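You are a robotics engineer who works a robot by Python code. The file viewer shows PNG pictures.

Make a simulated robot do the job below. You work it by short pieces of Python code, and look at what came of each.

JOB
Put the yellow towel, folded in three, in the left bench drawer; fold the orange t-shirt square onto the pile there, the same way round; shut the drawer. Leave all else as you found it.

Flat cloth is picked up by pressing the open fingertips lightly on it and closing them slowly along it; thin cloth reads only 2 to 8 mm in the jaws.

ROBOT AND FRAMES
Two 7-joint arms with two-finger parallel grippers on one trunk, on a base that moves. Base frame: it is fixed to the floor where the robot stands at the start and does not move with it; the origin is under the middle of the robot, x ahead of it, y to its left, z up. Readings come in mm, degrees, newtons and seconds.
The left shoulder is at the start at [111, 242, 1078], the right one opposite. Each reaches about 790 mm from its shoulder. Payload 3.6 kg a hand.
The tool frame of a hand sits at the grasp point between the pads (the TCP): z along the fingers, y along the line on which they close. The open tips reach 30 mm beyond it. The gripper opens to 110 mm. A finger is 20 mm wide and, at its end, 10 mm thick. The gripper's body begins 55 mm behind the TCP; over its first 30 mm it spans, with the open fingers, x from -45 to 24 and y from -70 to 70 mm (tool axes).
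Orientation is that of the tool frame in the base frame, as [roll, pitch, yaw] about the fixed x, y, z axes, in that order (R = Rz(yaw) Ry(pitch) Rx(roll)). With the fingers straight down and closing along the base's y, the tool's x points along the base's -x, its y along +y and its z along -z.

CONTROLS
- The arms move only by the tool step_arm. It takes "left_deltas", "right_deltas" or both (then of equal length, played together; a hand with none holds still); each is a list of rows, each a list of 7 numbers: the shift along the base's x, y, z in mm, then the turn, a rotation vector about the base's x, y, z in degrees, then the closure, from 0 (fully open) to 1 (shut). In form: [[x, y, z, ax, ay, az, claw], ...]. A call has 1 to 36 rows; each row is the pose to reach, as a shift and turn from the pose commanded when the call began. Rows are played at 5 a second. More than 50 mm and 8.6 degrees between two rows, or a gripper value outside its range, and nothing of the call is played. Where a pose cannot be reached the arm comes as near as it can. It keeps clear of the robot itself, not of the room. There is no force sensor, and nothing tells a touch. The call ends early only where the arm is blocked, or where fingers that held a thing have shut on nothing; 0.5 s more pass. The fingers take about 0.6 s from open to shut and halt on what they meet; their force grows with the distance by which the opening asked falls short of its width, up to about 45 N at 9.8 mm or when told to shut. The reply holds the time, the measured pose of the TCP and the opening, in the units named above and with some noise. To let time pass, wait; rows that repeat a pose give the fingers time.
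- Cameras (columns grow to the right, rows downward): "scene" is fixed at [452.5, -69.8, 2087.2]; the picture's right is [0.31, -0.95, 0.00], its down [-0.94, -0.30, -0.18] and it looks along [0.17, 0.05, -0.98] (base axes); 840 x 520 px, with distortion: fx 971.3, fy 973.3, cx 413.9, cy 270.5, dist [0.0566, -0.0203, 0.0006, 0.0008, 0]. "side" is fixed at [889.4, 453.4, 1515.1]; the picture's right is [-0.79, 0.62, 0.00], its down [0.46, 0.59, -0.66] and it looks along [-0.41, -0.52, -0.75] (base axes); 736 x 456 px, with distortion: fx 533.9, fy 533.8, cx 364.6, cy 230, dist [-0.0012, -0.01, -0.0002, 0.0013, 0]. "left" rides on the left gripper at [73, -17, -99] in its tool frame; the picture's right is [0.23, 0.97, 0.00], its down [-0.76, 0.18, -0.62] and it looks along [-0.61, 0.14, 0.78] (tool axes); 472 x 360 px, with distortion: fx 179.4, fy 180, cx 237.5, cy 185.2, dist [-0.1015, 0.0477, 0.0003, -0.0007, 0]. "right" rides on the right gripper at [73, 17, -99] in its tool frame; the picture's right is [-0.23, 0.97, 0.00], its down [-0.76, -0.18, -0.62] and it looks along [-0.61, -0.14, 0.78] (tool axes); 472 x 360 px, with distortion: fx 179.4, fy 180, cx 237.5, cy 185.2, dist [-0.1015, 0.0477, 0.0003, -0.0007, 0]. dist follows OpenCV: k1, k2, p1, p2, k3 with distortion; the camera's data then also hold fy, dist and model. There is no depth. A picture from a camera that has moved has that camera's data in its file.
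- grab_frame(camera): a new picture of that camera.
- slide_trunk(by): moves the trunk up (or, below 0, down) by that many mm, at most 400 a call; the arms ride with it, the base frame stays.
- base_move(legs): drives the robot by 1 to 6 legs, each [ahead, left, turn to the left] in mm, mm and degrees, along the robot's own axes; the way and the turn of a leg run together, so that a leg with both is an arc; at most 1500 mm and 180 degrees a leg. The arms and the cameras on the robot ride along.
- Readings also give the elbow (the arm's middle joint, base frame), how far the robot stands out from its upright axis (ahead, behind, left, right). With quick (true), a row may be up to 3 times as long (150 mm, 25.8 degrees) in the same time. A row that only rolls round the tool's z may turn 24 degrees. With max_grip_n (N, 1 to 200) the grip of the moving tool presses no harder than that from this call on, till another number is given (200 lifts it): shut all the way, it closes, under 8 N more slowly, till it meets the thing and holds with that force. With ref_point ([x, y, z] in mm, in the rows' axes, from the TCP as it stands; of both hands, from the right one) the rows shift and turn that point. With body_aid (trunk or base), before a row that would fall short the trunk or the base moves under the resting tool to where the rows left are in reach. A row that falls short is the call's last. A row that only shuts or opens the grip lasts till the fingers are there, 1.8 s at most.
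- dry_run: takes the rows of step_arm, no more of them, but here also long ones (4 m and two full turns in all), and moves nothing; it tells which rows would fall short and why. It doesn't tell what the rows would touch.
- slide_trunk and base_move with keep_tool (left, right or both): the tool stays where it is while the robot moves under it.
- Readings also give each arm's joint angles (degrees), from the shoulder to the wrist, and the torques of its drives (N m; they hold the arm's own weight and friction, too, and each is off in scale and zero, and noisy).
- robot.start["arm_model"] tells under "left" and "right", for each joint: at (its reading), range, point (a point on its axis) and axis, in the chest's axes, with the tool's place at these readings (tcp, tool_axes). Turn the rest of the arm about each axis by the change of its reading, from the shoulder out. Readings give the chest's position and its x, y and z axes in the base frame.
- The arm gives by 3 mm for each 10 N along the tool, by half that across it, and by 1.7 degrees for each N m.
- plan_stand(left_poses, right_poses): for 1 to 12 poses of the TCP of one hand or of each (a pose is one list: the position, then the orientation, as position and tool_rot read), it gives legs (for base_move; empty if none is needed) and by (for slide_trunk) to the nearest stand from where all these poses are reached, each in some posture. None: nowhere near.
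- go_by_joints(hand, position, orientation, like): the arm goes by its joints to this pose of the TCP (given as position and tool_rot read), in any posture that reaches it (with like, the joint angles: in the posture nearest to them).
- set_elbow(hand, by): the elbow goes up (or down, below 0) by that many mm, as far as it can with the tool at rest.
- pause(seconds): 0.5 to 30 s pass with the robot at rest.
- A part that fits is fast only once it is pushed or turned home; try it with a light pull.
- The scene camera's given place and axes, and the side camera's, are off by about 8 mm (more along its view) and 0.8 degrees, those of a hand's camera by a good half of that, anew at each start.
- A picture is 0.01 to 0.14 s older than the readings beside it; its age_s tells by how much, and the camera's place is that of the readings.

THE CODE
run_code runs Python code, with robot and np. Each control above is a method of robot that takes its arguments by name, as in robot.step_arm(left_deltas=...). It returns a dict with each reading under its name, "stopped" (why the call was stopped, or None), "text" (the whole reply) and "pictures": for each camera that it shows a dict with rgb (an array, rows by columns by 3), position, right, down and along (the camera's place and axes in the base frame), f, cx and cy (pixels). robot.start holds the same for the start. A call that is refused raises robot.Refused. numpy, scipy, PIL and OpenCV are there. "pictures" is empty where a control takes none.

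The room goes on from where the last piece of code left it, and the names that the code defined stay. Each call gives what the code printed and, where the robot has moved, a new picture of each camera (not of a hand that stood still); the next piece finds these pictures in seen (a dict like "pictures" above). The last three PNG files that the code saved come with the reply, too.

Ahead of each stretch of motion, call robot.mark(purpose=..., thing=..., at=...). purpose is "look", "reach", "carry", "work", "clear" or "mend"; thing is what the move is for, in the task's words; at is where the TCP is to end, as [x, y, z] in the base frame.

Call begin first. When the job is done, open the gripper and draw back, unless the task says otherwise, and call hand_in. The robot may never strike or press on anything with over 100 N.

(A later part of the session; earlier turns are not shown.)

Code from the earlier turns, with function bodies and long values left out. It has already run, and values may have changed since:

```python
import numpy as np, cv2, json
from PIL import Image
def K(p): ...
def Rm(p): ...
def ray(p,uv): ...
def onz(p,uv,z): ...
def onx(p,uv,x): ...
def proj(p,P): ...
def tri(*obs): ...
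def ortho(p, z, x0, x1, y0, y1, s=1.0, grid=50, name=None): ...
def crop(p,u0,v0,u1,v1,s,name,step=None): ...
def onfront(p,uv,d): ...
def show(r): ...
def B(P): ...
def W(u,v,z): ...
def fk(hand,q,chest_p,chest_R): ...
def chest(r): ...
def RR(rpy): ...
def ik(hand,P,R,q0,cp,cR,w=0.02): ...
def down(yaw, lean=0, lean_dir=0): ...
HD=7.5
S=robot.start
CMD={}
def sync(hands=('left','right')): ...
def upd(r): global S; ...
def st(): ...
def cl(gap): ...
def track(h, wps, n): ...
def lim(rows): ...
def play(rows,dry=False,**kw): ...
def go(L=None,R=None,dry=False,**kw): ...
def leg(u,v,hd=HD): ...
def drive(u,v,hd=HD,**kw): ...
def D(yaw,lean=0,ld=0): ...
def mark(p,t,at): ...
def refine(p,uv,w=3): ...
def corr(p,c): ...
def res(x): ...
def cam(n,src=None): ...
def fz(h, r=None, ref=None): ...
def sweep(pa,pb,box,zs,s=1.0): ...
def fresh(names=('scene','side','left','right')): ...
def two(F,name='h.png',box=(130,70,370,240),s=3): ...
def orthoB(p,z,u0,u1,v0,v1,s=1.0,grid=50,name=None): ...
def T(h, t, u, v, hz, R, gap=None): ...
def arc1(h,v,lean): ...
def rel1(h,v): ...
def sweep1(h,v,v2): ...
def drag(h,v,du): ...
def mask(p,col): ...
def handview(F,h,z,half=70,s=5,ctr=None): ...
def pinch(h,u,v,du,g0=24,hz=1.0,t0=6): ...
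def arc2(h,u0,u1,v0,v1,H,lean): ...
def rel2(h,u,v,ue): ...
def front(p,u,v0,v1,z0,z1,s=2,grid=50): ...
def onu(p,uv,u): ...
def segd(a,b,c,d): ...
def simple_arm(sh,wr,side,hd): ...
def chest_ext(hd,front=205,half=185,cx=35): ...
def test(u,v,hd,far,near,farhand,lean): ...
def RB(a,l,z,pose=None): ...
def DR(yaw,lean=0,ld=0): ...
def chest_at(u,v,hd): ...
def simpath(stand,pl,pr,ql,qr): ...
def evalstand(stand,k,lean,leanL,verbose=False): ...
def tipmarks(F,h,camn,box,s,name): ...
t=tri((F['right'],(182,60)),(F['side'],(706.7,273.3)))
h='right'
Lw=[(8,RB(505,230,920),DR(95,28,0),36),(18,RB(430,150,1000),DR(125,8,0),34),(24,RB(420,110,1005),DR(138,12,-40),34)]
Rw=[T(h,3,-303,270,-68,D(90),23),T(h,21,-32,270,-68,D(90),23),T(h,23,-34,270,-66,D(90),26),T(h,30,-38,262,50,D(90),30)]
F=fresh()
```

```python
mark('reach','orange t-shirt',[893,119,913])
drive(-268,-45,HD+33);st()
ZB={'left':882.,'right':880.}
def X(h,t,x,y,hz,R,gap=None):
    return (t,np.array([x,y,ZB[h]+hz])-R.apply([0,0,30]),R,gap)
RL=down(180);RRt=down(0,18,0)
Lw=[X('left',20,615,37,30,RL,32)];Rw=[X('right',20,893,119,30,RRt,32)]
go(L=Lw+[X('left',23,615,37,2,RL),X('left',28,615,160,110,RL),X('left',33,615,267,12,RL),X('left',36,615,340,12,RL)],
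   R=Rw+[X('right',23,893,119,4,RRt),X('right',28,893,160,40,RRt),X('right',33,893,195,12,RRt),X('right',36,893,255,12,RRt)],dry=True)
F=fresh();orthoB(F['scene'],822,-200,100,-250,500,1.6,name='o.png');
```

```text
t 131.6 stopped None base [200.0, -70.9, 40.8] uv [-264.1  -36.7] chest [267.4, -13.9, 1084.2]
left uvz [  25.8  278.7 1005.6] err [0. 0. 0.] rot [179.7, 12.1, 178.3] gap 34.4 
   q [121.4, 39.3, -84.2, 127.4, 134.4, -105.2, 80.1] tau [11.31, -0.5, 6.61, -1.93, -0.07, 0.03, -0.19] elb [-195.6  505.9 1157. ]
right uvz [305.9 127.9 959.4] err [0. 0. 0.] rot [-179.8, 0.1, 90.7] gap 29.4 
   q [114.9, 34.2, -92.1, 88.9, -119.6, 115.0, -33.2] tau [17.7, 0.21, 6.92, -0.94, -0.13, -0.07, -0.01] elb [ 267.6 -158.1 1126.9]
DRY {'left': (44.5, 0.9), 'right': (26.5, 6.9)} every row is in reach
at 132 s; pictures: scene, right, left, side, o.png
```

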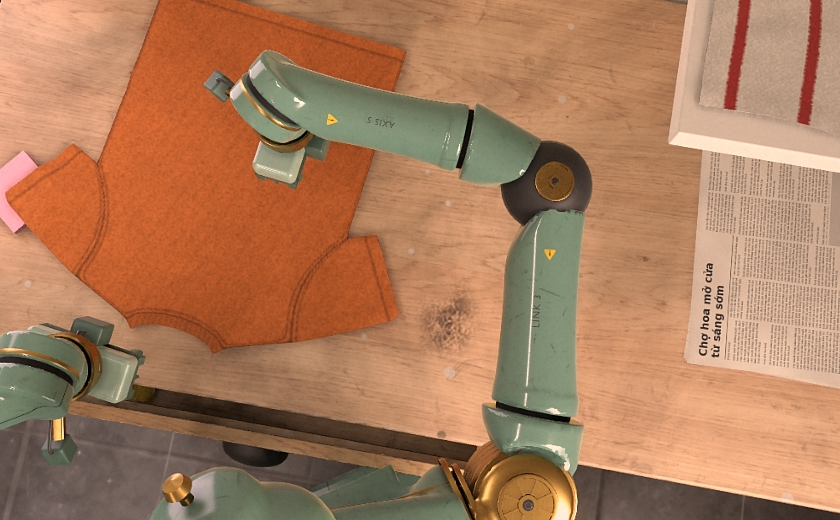

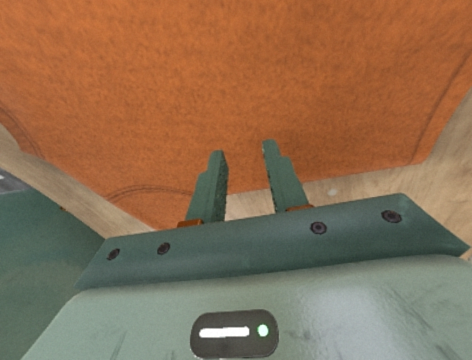

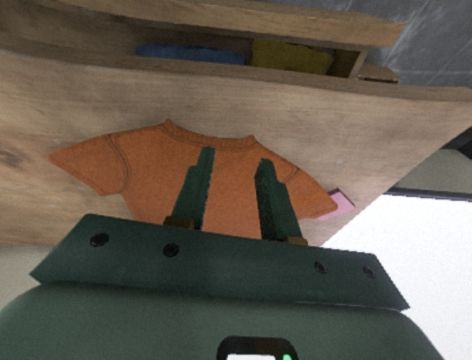

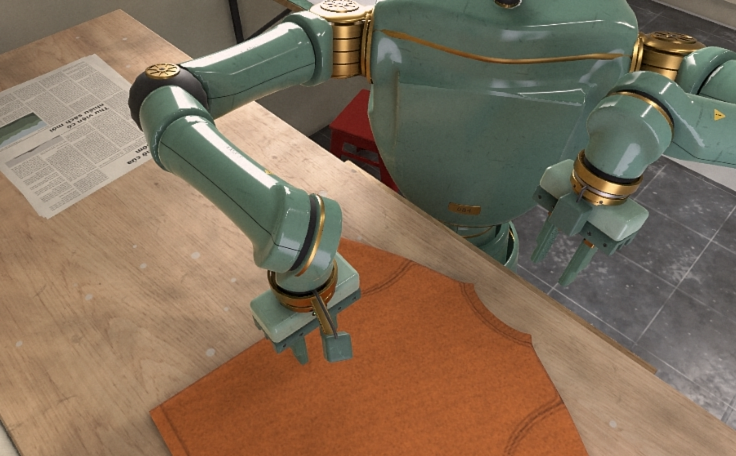

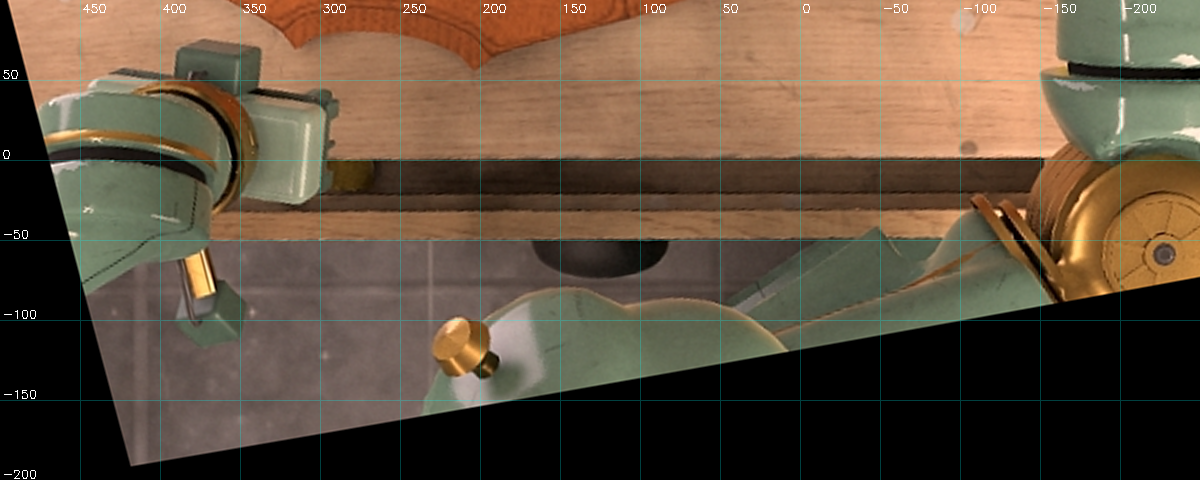

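```python
for lean in(0,5,10,18):
    RRt=down(0,lean,0)
    rows={'left':track('left',[X('left',20,615,37,28,RL,32),X('left',23,615,37,2,RL)],23),'right':track('right',[X('right',20,895,119,28,RRt,32),X('right',23,903,119,2,RRt)],23)}
    d=robot.dry_run(**{h+'_deltas':v.tolist() for h,v in rows.items()})['text'];print(lean,d[:150])
    if 'every row' in d: break
LEAN=lean
go(L=[X('left',20,615,37,28,RL,32)],R=[X('right',20,895,119,28,RRt,32)]);st()
F=fresh()
def hv(F,h,z,half=70,s=5):
    c=S[h+'_position'];return ortho(F[h],z,int(c[0]-half),int(c[0]-half)+2*half,int(c[1]-half),int(c[1]-half)+2*half,s,grid=20)
Image.fromarray(np.hstack([hv(F,h,ZB[h]+2) for h in('left','right')])).save('o.png')
```

```text
0 every row is in reach
t 135.8 stopped None base [199.9, -70.9, 40.8] uv [-264.2  -36.7] chest [267.8, -14.3, 1084.3]
left uvz [162.   15.4 939.4] err [ 0.6 -0.6 -0.6] rot [-179.9, 0.0, 179.9] gap 31.4 
   q [118.1, -21.5, -92.8, 74.0, 136.7, -103.9, 86.3] tau [12.05, 2.94, 6.74, -1.34, 0.06, 0.05, -0.13] elb [  -1.9  254.4 1143.1]
right uvz [450.4  60.4 937.6] err [ 0.7 -0.3 -0.4] rot [179.8, 0.2, 0.0] gap 32.5 
   q [109.0, 35.7, -88.3, 59.7, -128.7, 117.7, 25.3] tau [18.97, 0.19, 5.96, 0.3, -0.11, -0.07, 0.02] elb [ 270.7 -164.7 1101. ]
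at 136 s; pictures: scene, right, left, side, o.png
```

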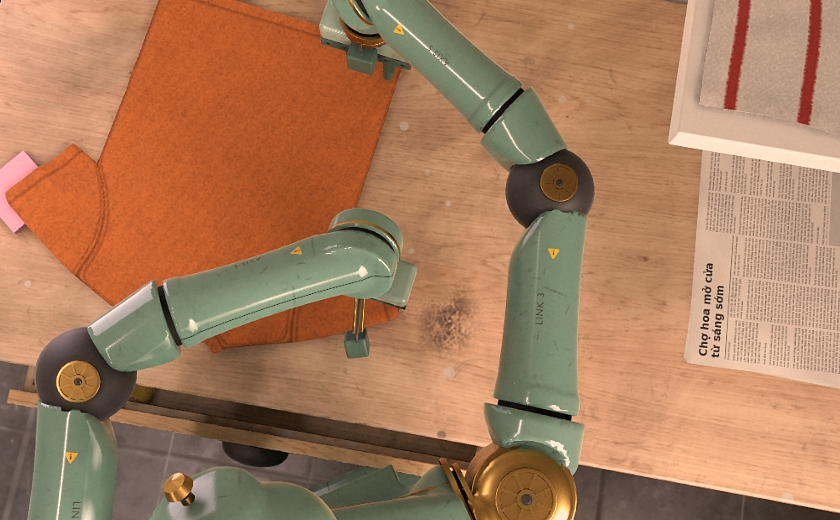

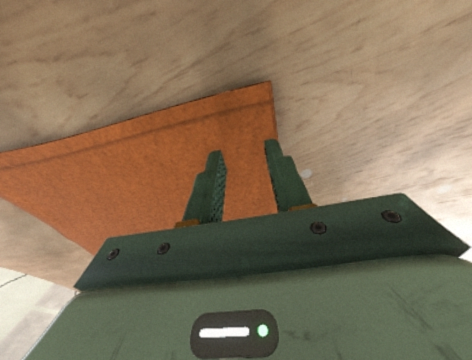

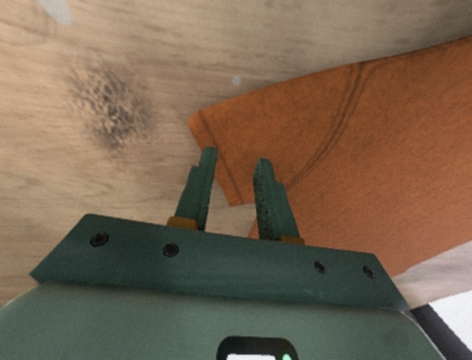

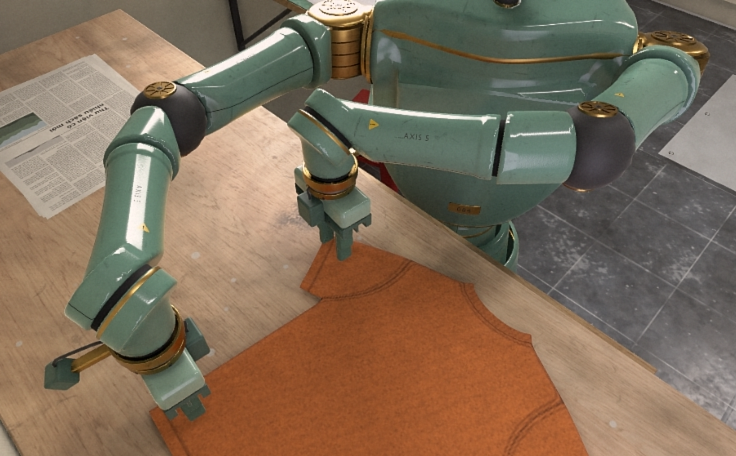

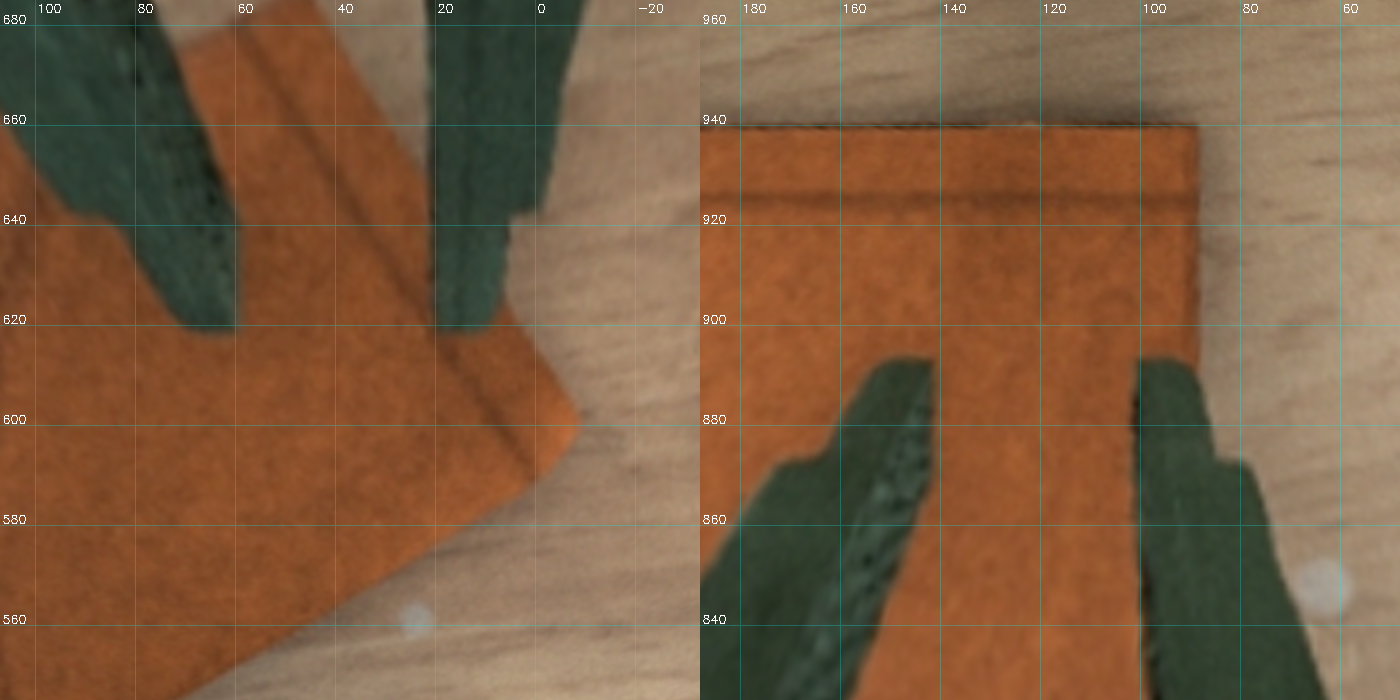

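```python
RRt=down(0);S7=S
go(L=[X('left',3,613,35,13,RL),X('left',7,612,34,0,RL)],R=[X('right',3,913,114,14,RRt),X('right',7,918,113,0,RRt)])
print([(np.array(S[h+'_position'])-CMD[h][0]).round(1) for h in('left','right')])
go(L=[X('left',7,612,46,0,RL,0),X('left',8,612,46,0,RL,0)],R=[X('right',7,918,125,0,RRt,0),X('right',8,918,125,0,RRt,0)]);st()
F=fresh();two(F,box=(160,70,320,200),s=4)
```

```text
[array([-0.2, -0.2,  1.4]), array([ 0.1, -0.1,  1. ])]
t 145.2 stopped None base [199.9, -70.9, 40.8] uv [-264.2  -36.7] chest [267.2, -14.6, 1084.3]
left uvz [159.   24.1 913.6] err [-0.5 -1.4  1.6] rot [179.9, 0.1, 179.8] gap 4.6 
   q [115.2, -20.1, -95.1, 76.6, 132.8, -101.2, 85.9] tau [11.63, 1.84, 5.54, -1.22, 0.07, -0.18, -0.16] elb [-5.0000e-01  2.6450e+02  1.1279e+03]
right uvz [473.3  62.9 911.1] err [ 0.  -0.9  1.1] rot [-179.9, 0.0, 0.1] gap 3.4 
   q [106.2, 31.8, -88.2, 49.5, -127.9, 113.4, 21.2] tau [18.21, 0.22, 4.64, -0.11, -0.08, -0.14, -0.04] elb [ 269.4 -143.4 1087.8]
at 145 s; pictures: scene, right, left, side, h.png
```

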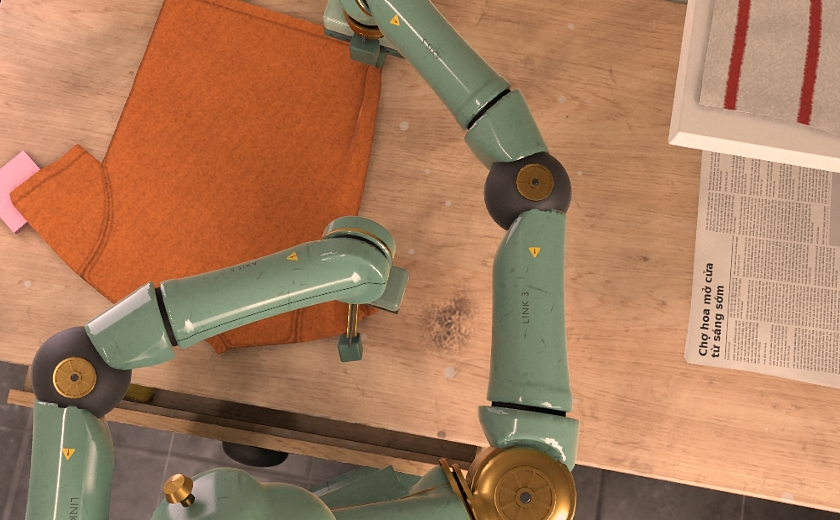

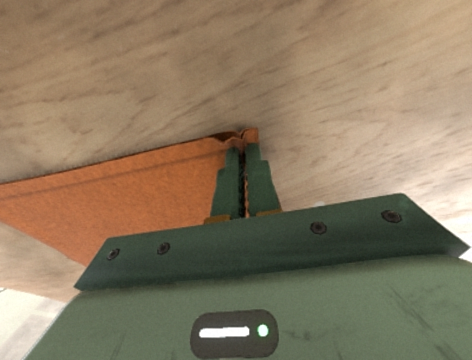

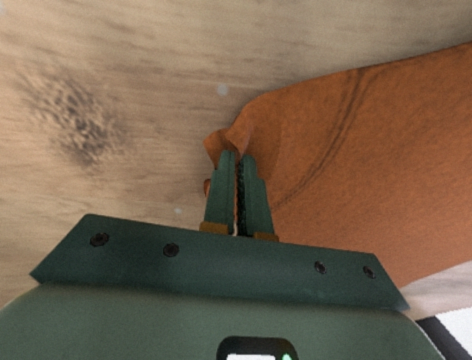

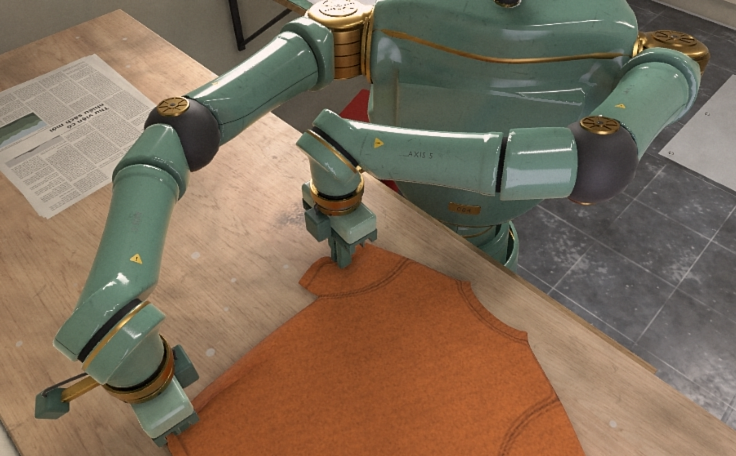

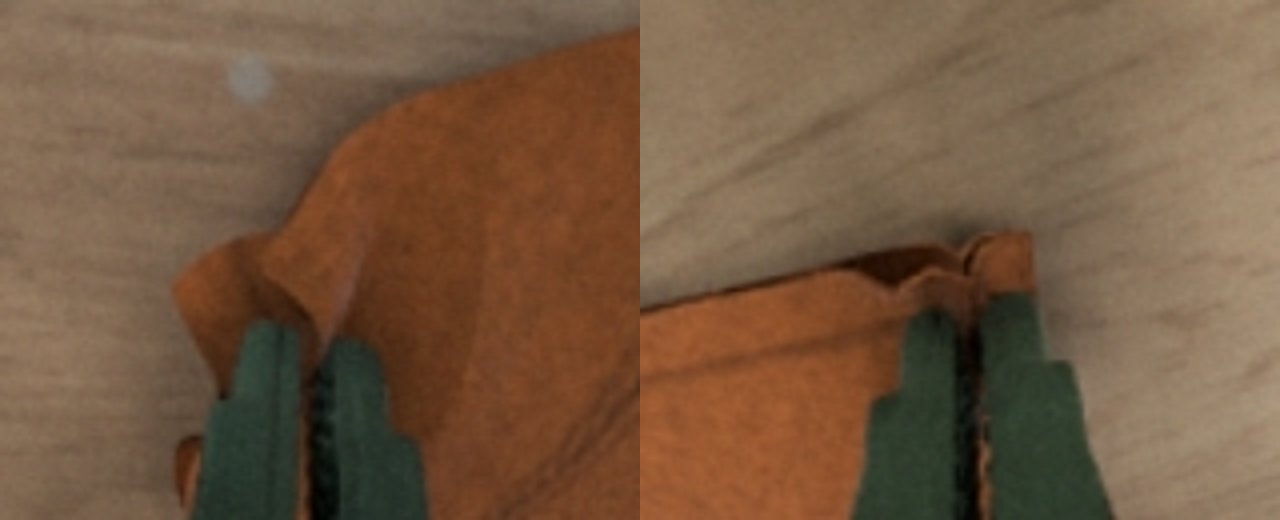

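```python
print(onz(F['scene'],[(165,0),(103,163),(218,351),(134,328)],883).round(0))
mark('work','orange t-shirt',[612,261,926])
Lw=[X('left',4,612,60,42,RL),X('left',10,612,140,96,RL),X('left',16,612,225,68,RL),X('left',21,612,261,16,RL)]
Rw=[X('right',4,918,129,16,RRt),X('right',10,918,152,32,down(0,4,0)),X('right',16,918,178,26,down(0,9,0)),X('right',21,918,188,16,down(0,11,0))]
go(L=Lw,R=Rw);st()
F=fresh();two(F,box=(130,50,350,220),s=3);ortho(F['scene'],886,440,980,-60,600,2,name='o.png');crop(F['side'],130,200,560,456,3,'s.png')
```

```text
[[902. 411. 883.]
 [670. 410. 883.]
 [490. 191. 883.]
 [485. 299. 883.]]
t 150.2 stopped None base [199.9, -70.9, 40.8] uv [-264.2  -36.7] chest [267.8, -13.9, 1083.9]
left uvz [187.4 237.8 927.3] err [-0.2 -0.8 -0.7] rot [179.9, 0.1, -179.9] gap 2.6 
   q [110.9, 7.0, -91.2, 80.8, 131.6, -110.2, 68.6] tau [16.78, 0.07, 7.13, -0.79, 0.14, -0.08, -0.12] elb [ -51.9  402.2 1112. ]
right uvz [476.5 126.3 925.6] err [ 0.6 -0.6  0.2] rot [179.8, -10.8, 0.1] gap 3.4 
   q [107.8, 22.6, -89.3, 46.3, -133.6, 107.9, 29.9] tau [21.12, 1.19, 4.88, -0.31, -0.29, -0.24, -0.07] elb [ 260.   -93.6 1096.1]
at 150 s; pictures: scene, right, left, side, h.png, o.png, s.png
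```

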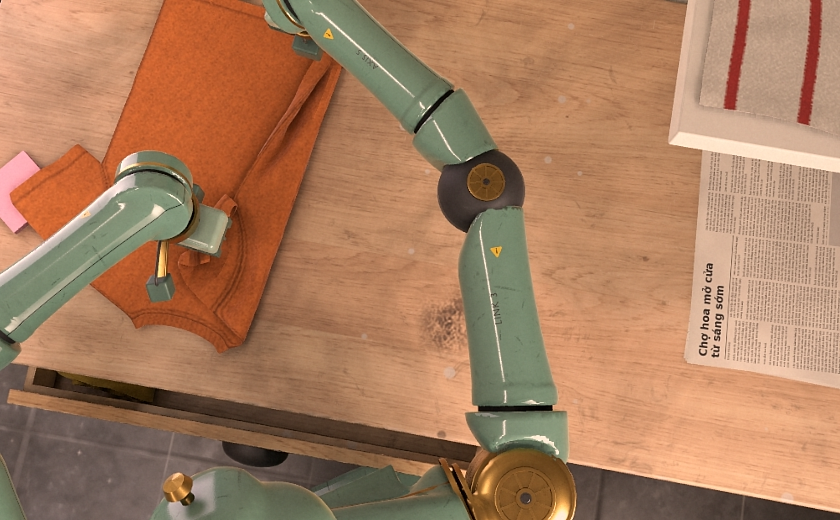

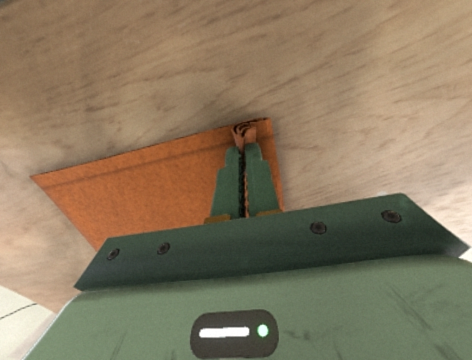

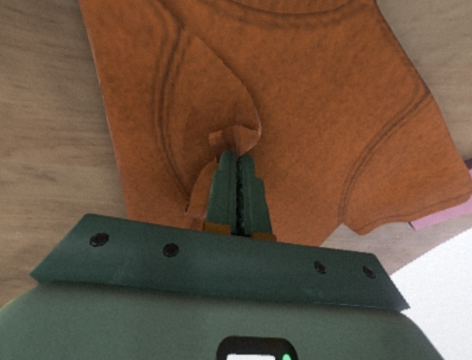

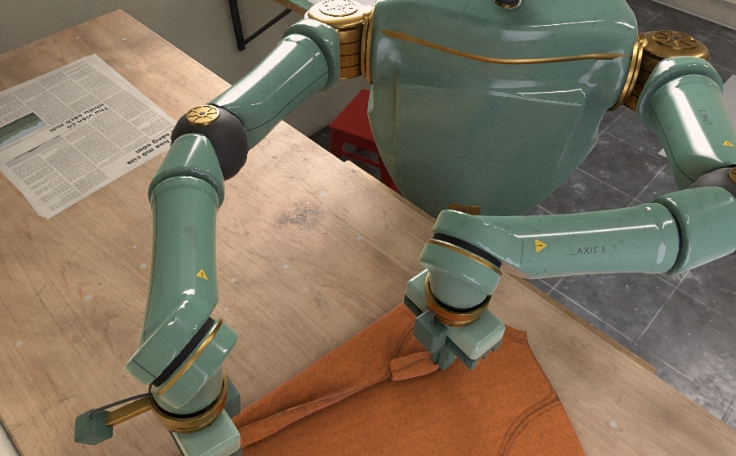

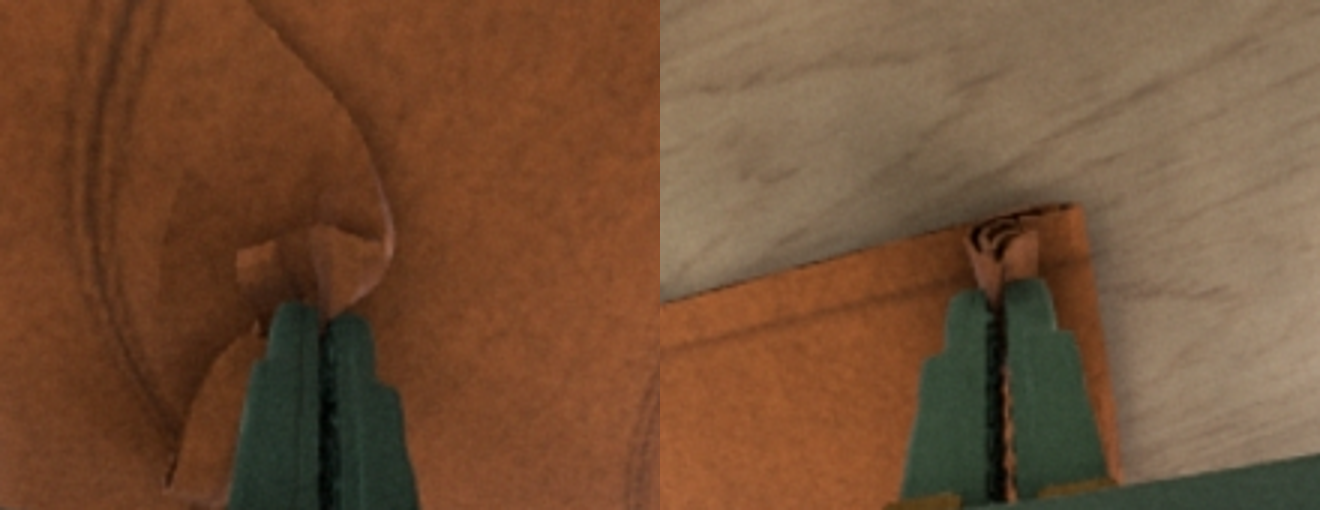

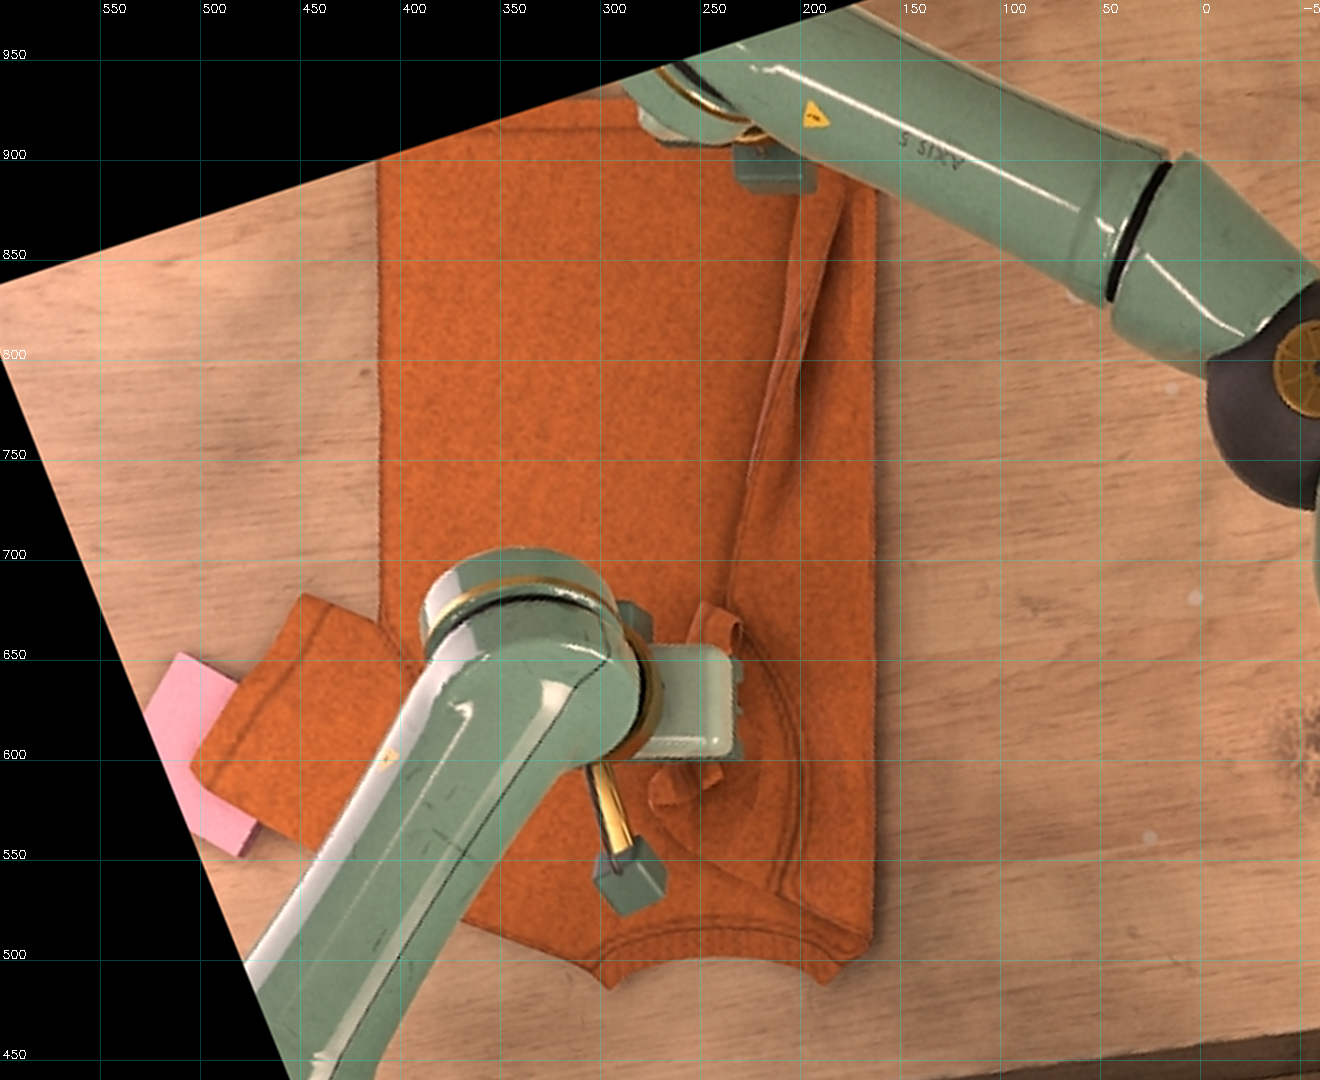

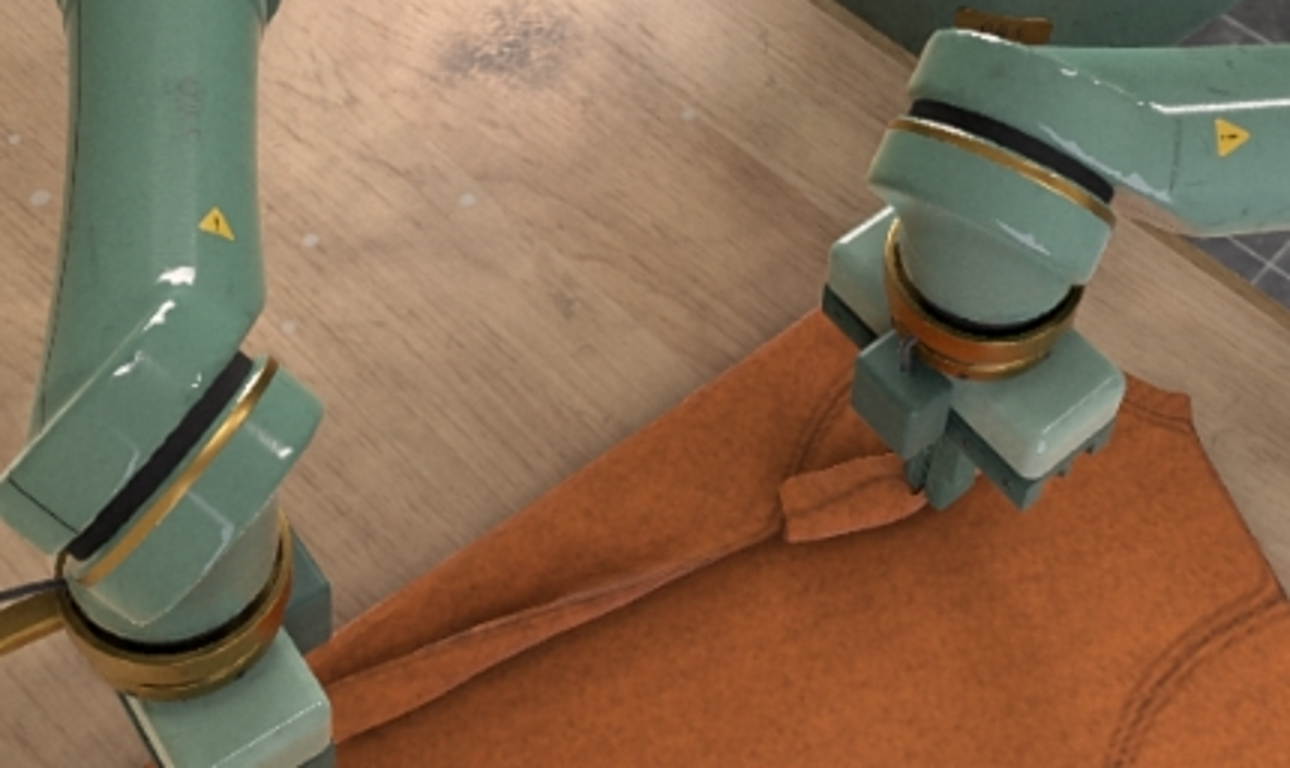

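```python
mark('clear','orange t-shirt',[612,360,990])
Lw=[X('left',2,612,264,13,RL,12),X('left',5,614,288,11,RL,26),X('left',11,616,345,11,RL,30),X('left',16,612,365,75,RL,32)]
Rw=[X('right',2,917,191,15,down(0,12,0),12),X('right',5,916,210,14,down(0,16,0),26),X('right',11,915,258,14,down(0,24,0),30),X('right',16,880,245,75,down(0,14,0),32)]
go(L=Lw,R=Rw);st()
F=fresh();two(F,box=(130,30,380,220),s=3);ortho(F['scene'],886,440,980,-60,600,2,name='o.png');crop(F['side'],130,200,560,456,3,'s.png')
```

```text
t 153.9 stopped None base [199.9, -70.9, 40.8] uv [-264.2  -36.7] chest [267.9, -13.8, 1083.9]
left uvz [201.2 341.5 986.4] err [-0.1 -0.2 -0.6] rot [-179.9, -0.1, -179.9] gap 31.5 
   q [115.4, 12.7, -88.9, 68.0, 139.4, -119.9, 56.1] tau [17.03, -0.05, 6.49, -1.17, 0.09, -0.03, -0.14] elb [ -74.2  424.3 1137.2]
right uvz [444.5 187.8 984. ] err [ 0.5 -0.8 -0.1] rot [-179.9, -14.1, -0.1] gap 32.3 
   q [114.1, 12.3, -91.3, 40.3, -134.7, 112.5, 31.2] tau [21.53, 0.21, 4.23, -0.57, -0.28, -0.14, -0.06] elb [ 236.4  -43.2 1129.1]
at 154 s; pictures: scene, right, left, side, h.png, o.png, s.png
```

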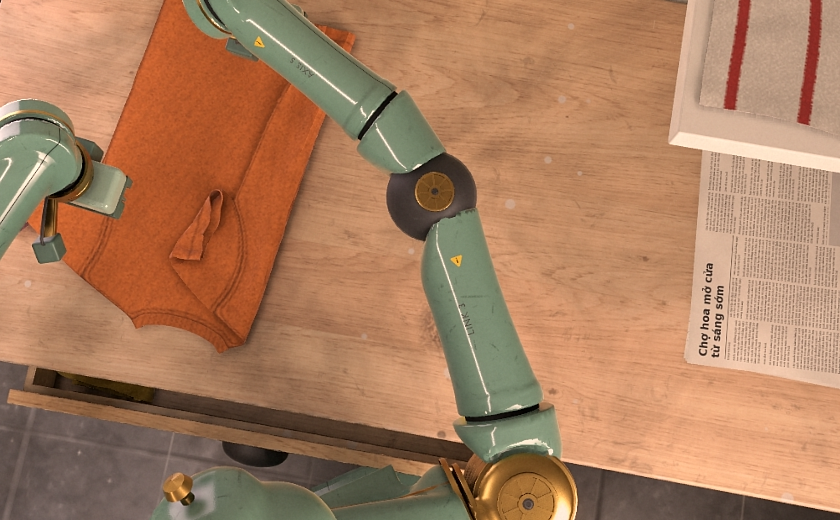

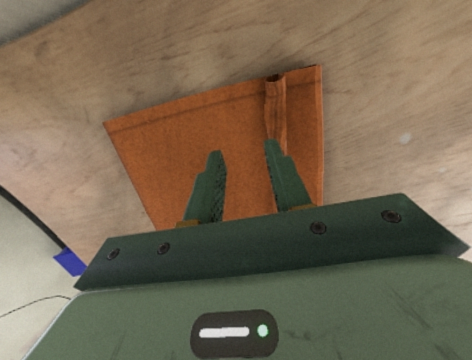

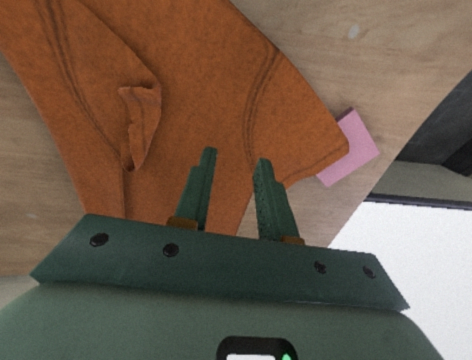

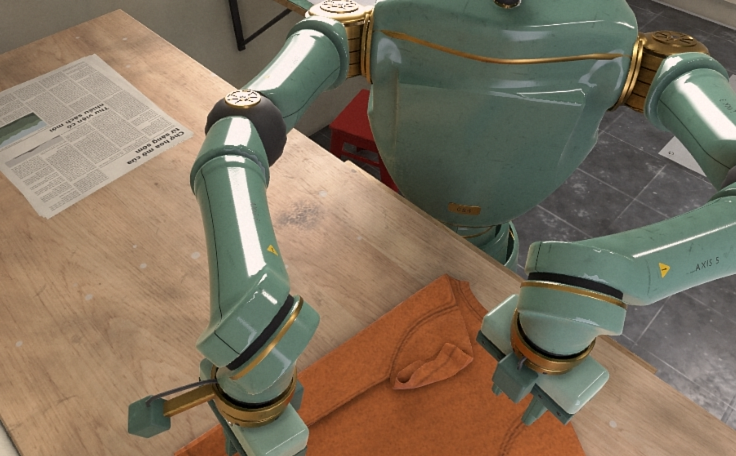

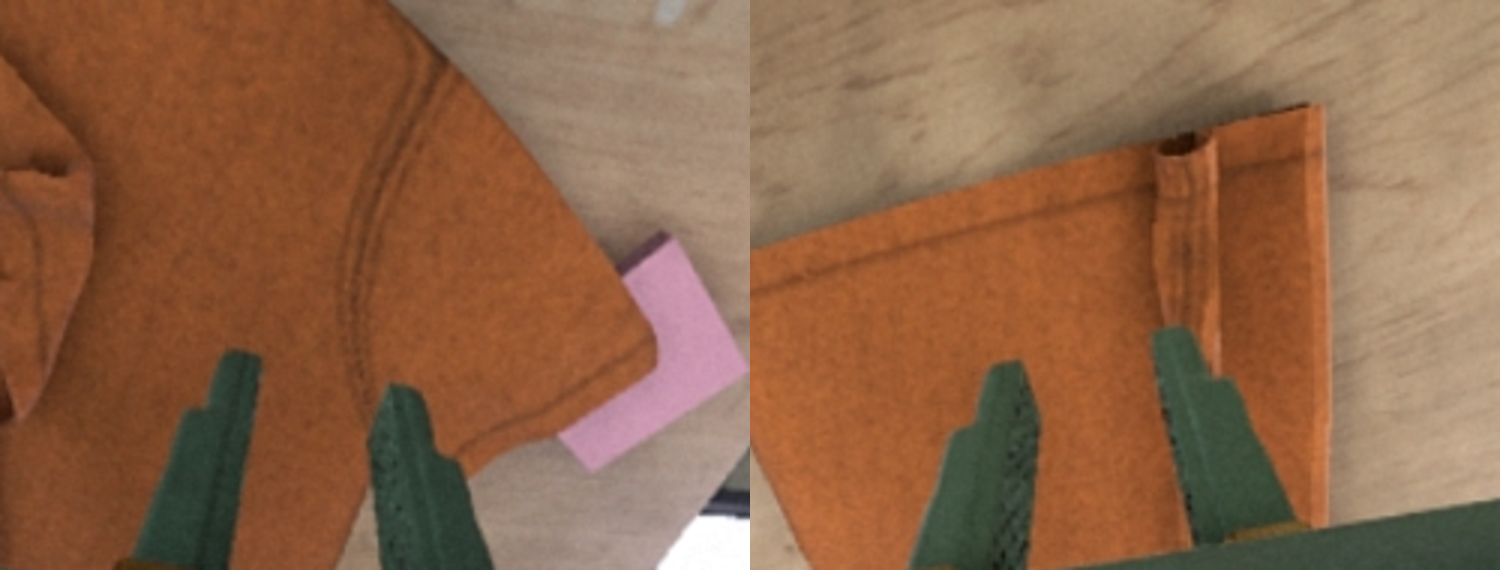

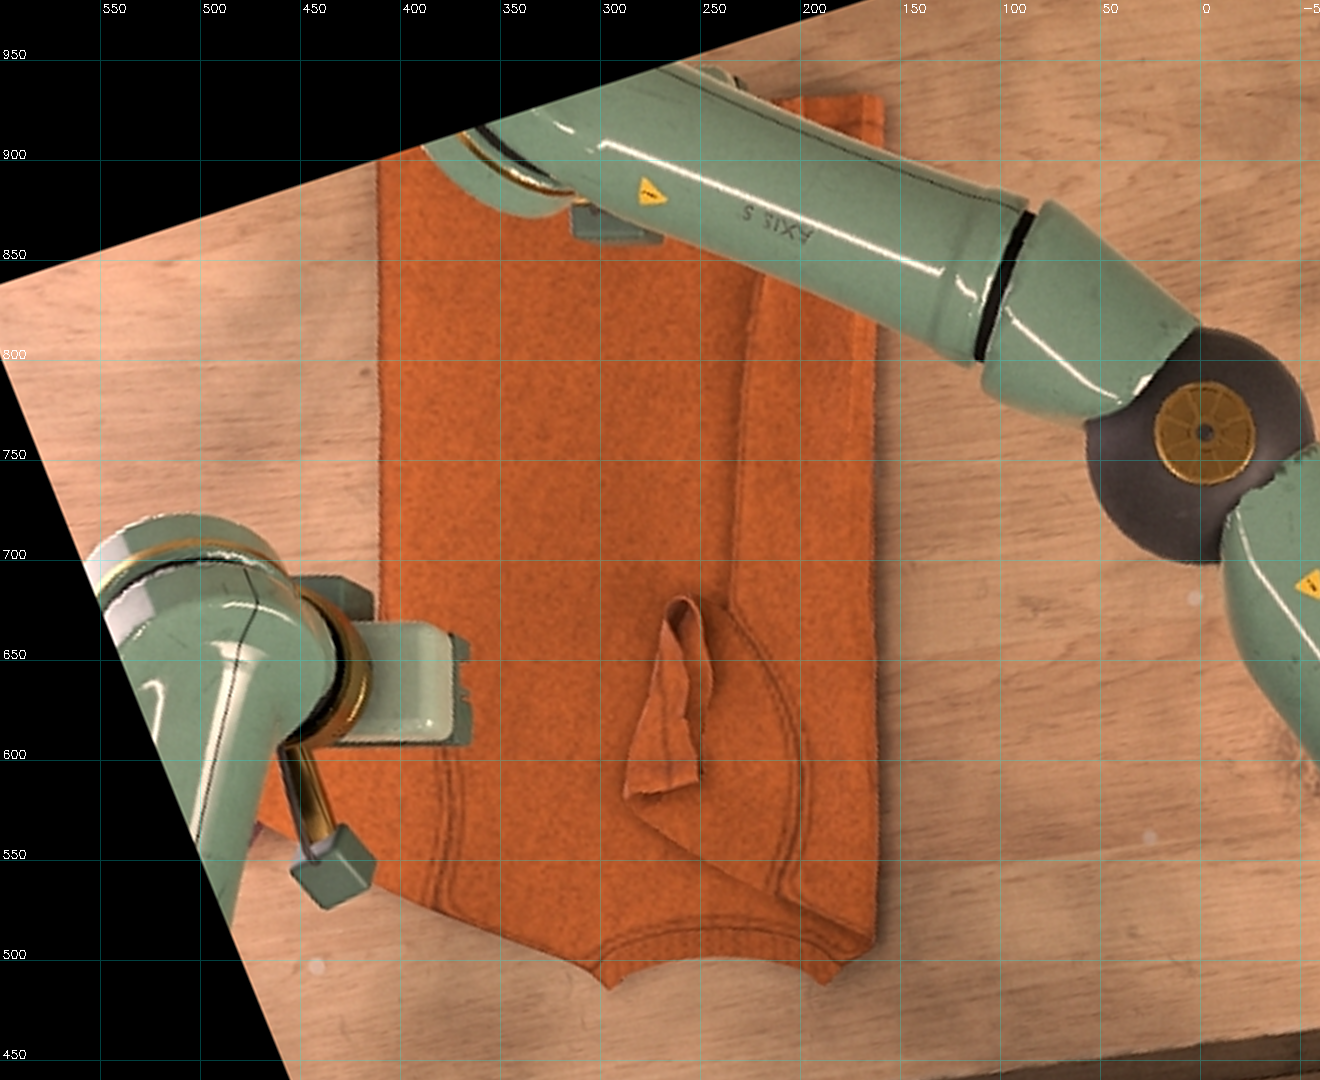

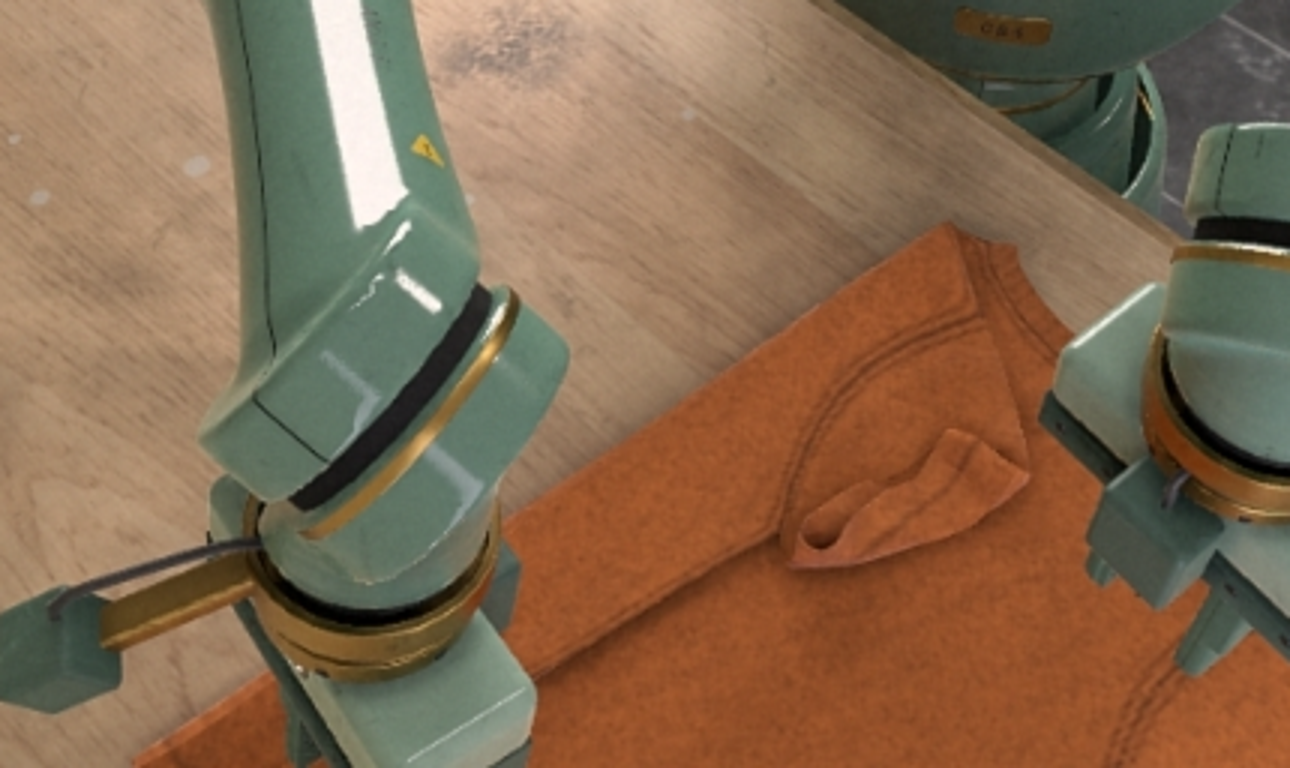

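```python
mark('work','orange t-shirt',[580,42,913])
Lw=[X('left',8,600,200,26,RL,20),X('left',12,600,192,1,RL,20),X('left',13,600,192,1,RL,20),X('left',28,582,44,1,RL,20)]
Rw=[X('right',8,862,192,26,down(0,2,0),20),X('right',12,860,188,1,RRt,20),X('right',13,860,188,1,RRt,20),X('right',28,842,40,1,RRt,20)]
ok=go(L=Lw,R=Rw)
if ok:
    mark('reach','orange t-shirt',[594,314,913])
    go(L=[X('left',4,582,56,32,RL,24),X('left',11,588,200,55,RL,32),X('left',18,592,312,32,RL,32)],R=[X('right',4,846,50,32,RRt,24),X('right',11,875,150,50,down(0,5,0),32),X('right',18,897,236,34,down(0,12,0),32)])
st()
F=fresh();Image.fromarray(np.hstack([hv(F,h,ZB[h]+2) for h in('left','right')])).save('h.png');ortho(F['scene'],885,420,960,-60,600,2,name='o.png');
```

```text
t 163.9 stopped None base [199.9, -70.9, 40.8] uv [-264.2  -36.7] chest [267.9, -13.9, 1084.2]
left uvz [174.4 291.7 943.5] err [-0.2  0.  -0.5] rot [-180.0, 0.1, -179.8] gap 32.5 
   q [111.2, 14.6, -89.0, 83.1, 133.4, -114.1, 65.7] tau [16.41, -0.33, 7.23, -0.74, 0.07, -0.05, -0.2] elb [ -77.9  434.  1115. ]
right uvz [461.1 176.5 943.6] err [ 0.3 -0.8  0.3] rot [-180.0, -12.1, 0.1] gap 32.3 
   q [109.0, 12.3, -87.8, 35.5, -136.2, 109.3, 28.4] tau [21.02, 1.12, 4.15, 0.01, -0.33, -0.26, -0.01] elb [ 238.5  -42.4 1104. ]
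at 164 s; pictures: scene, right, left, side, h.png, o.png
```

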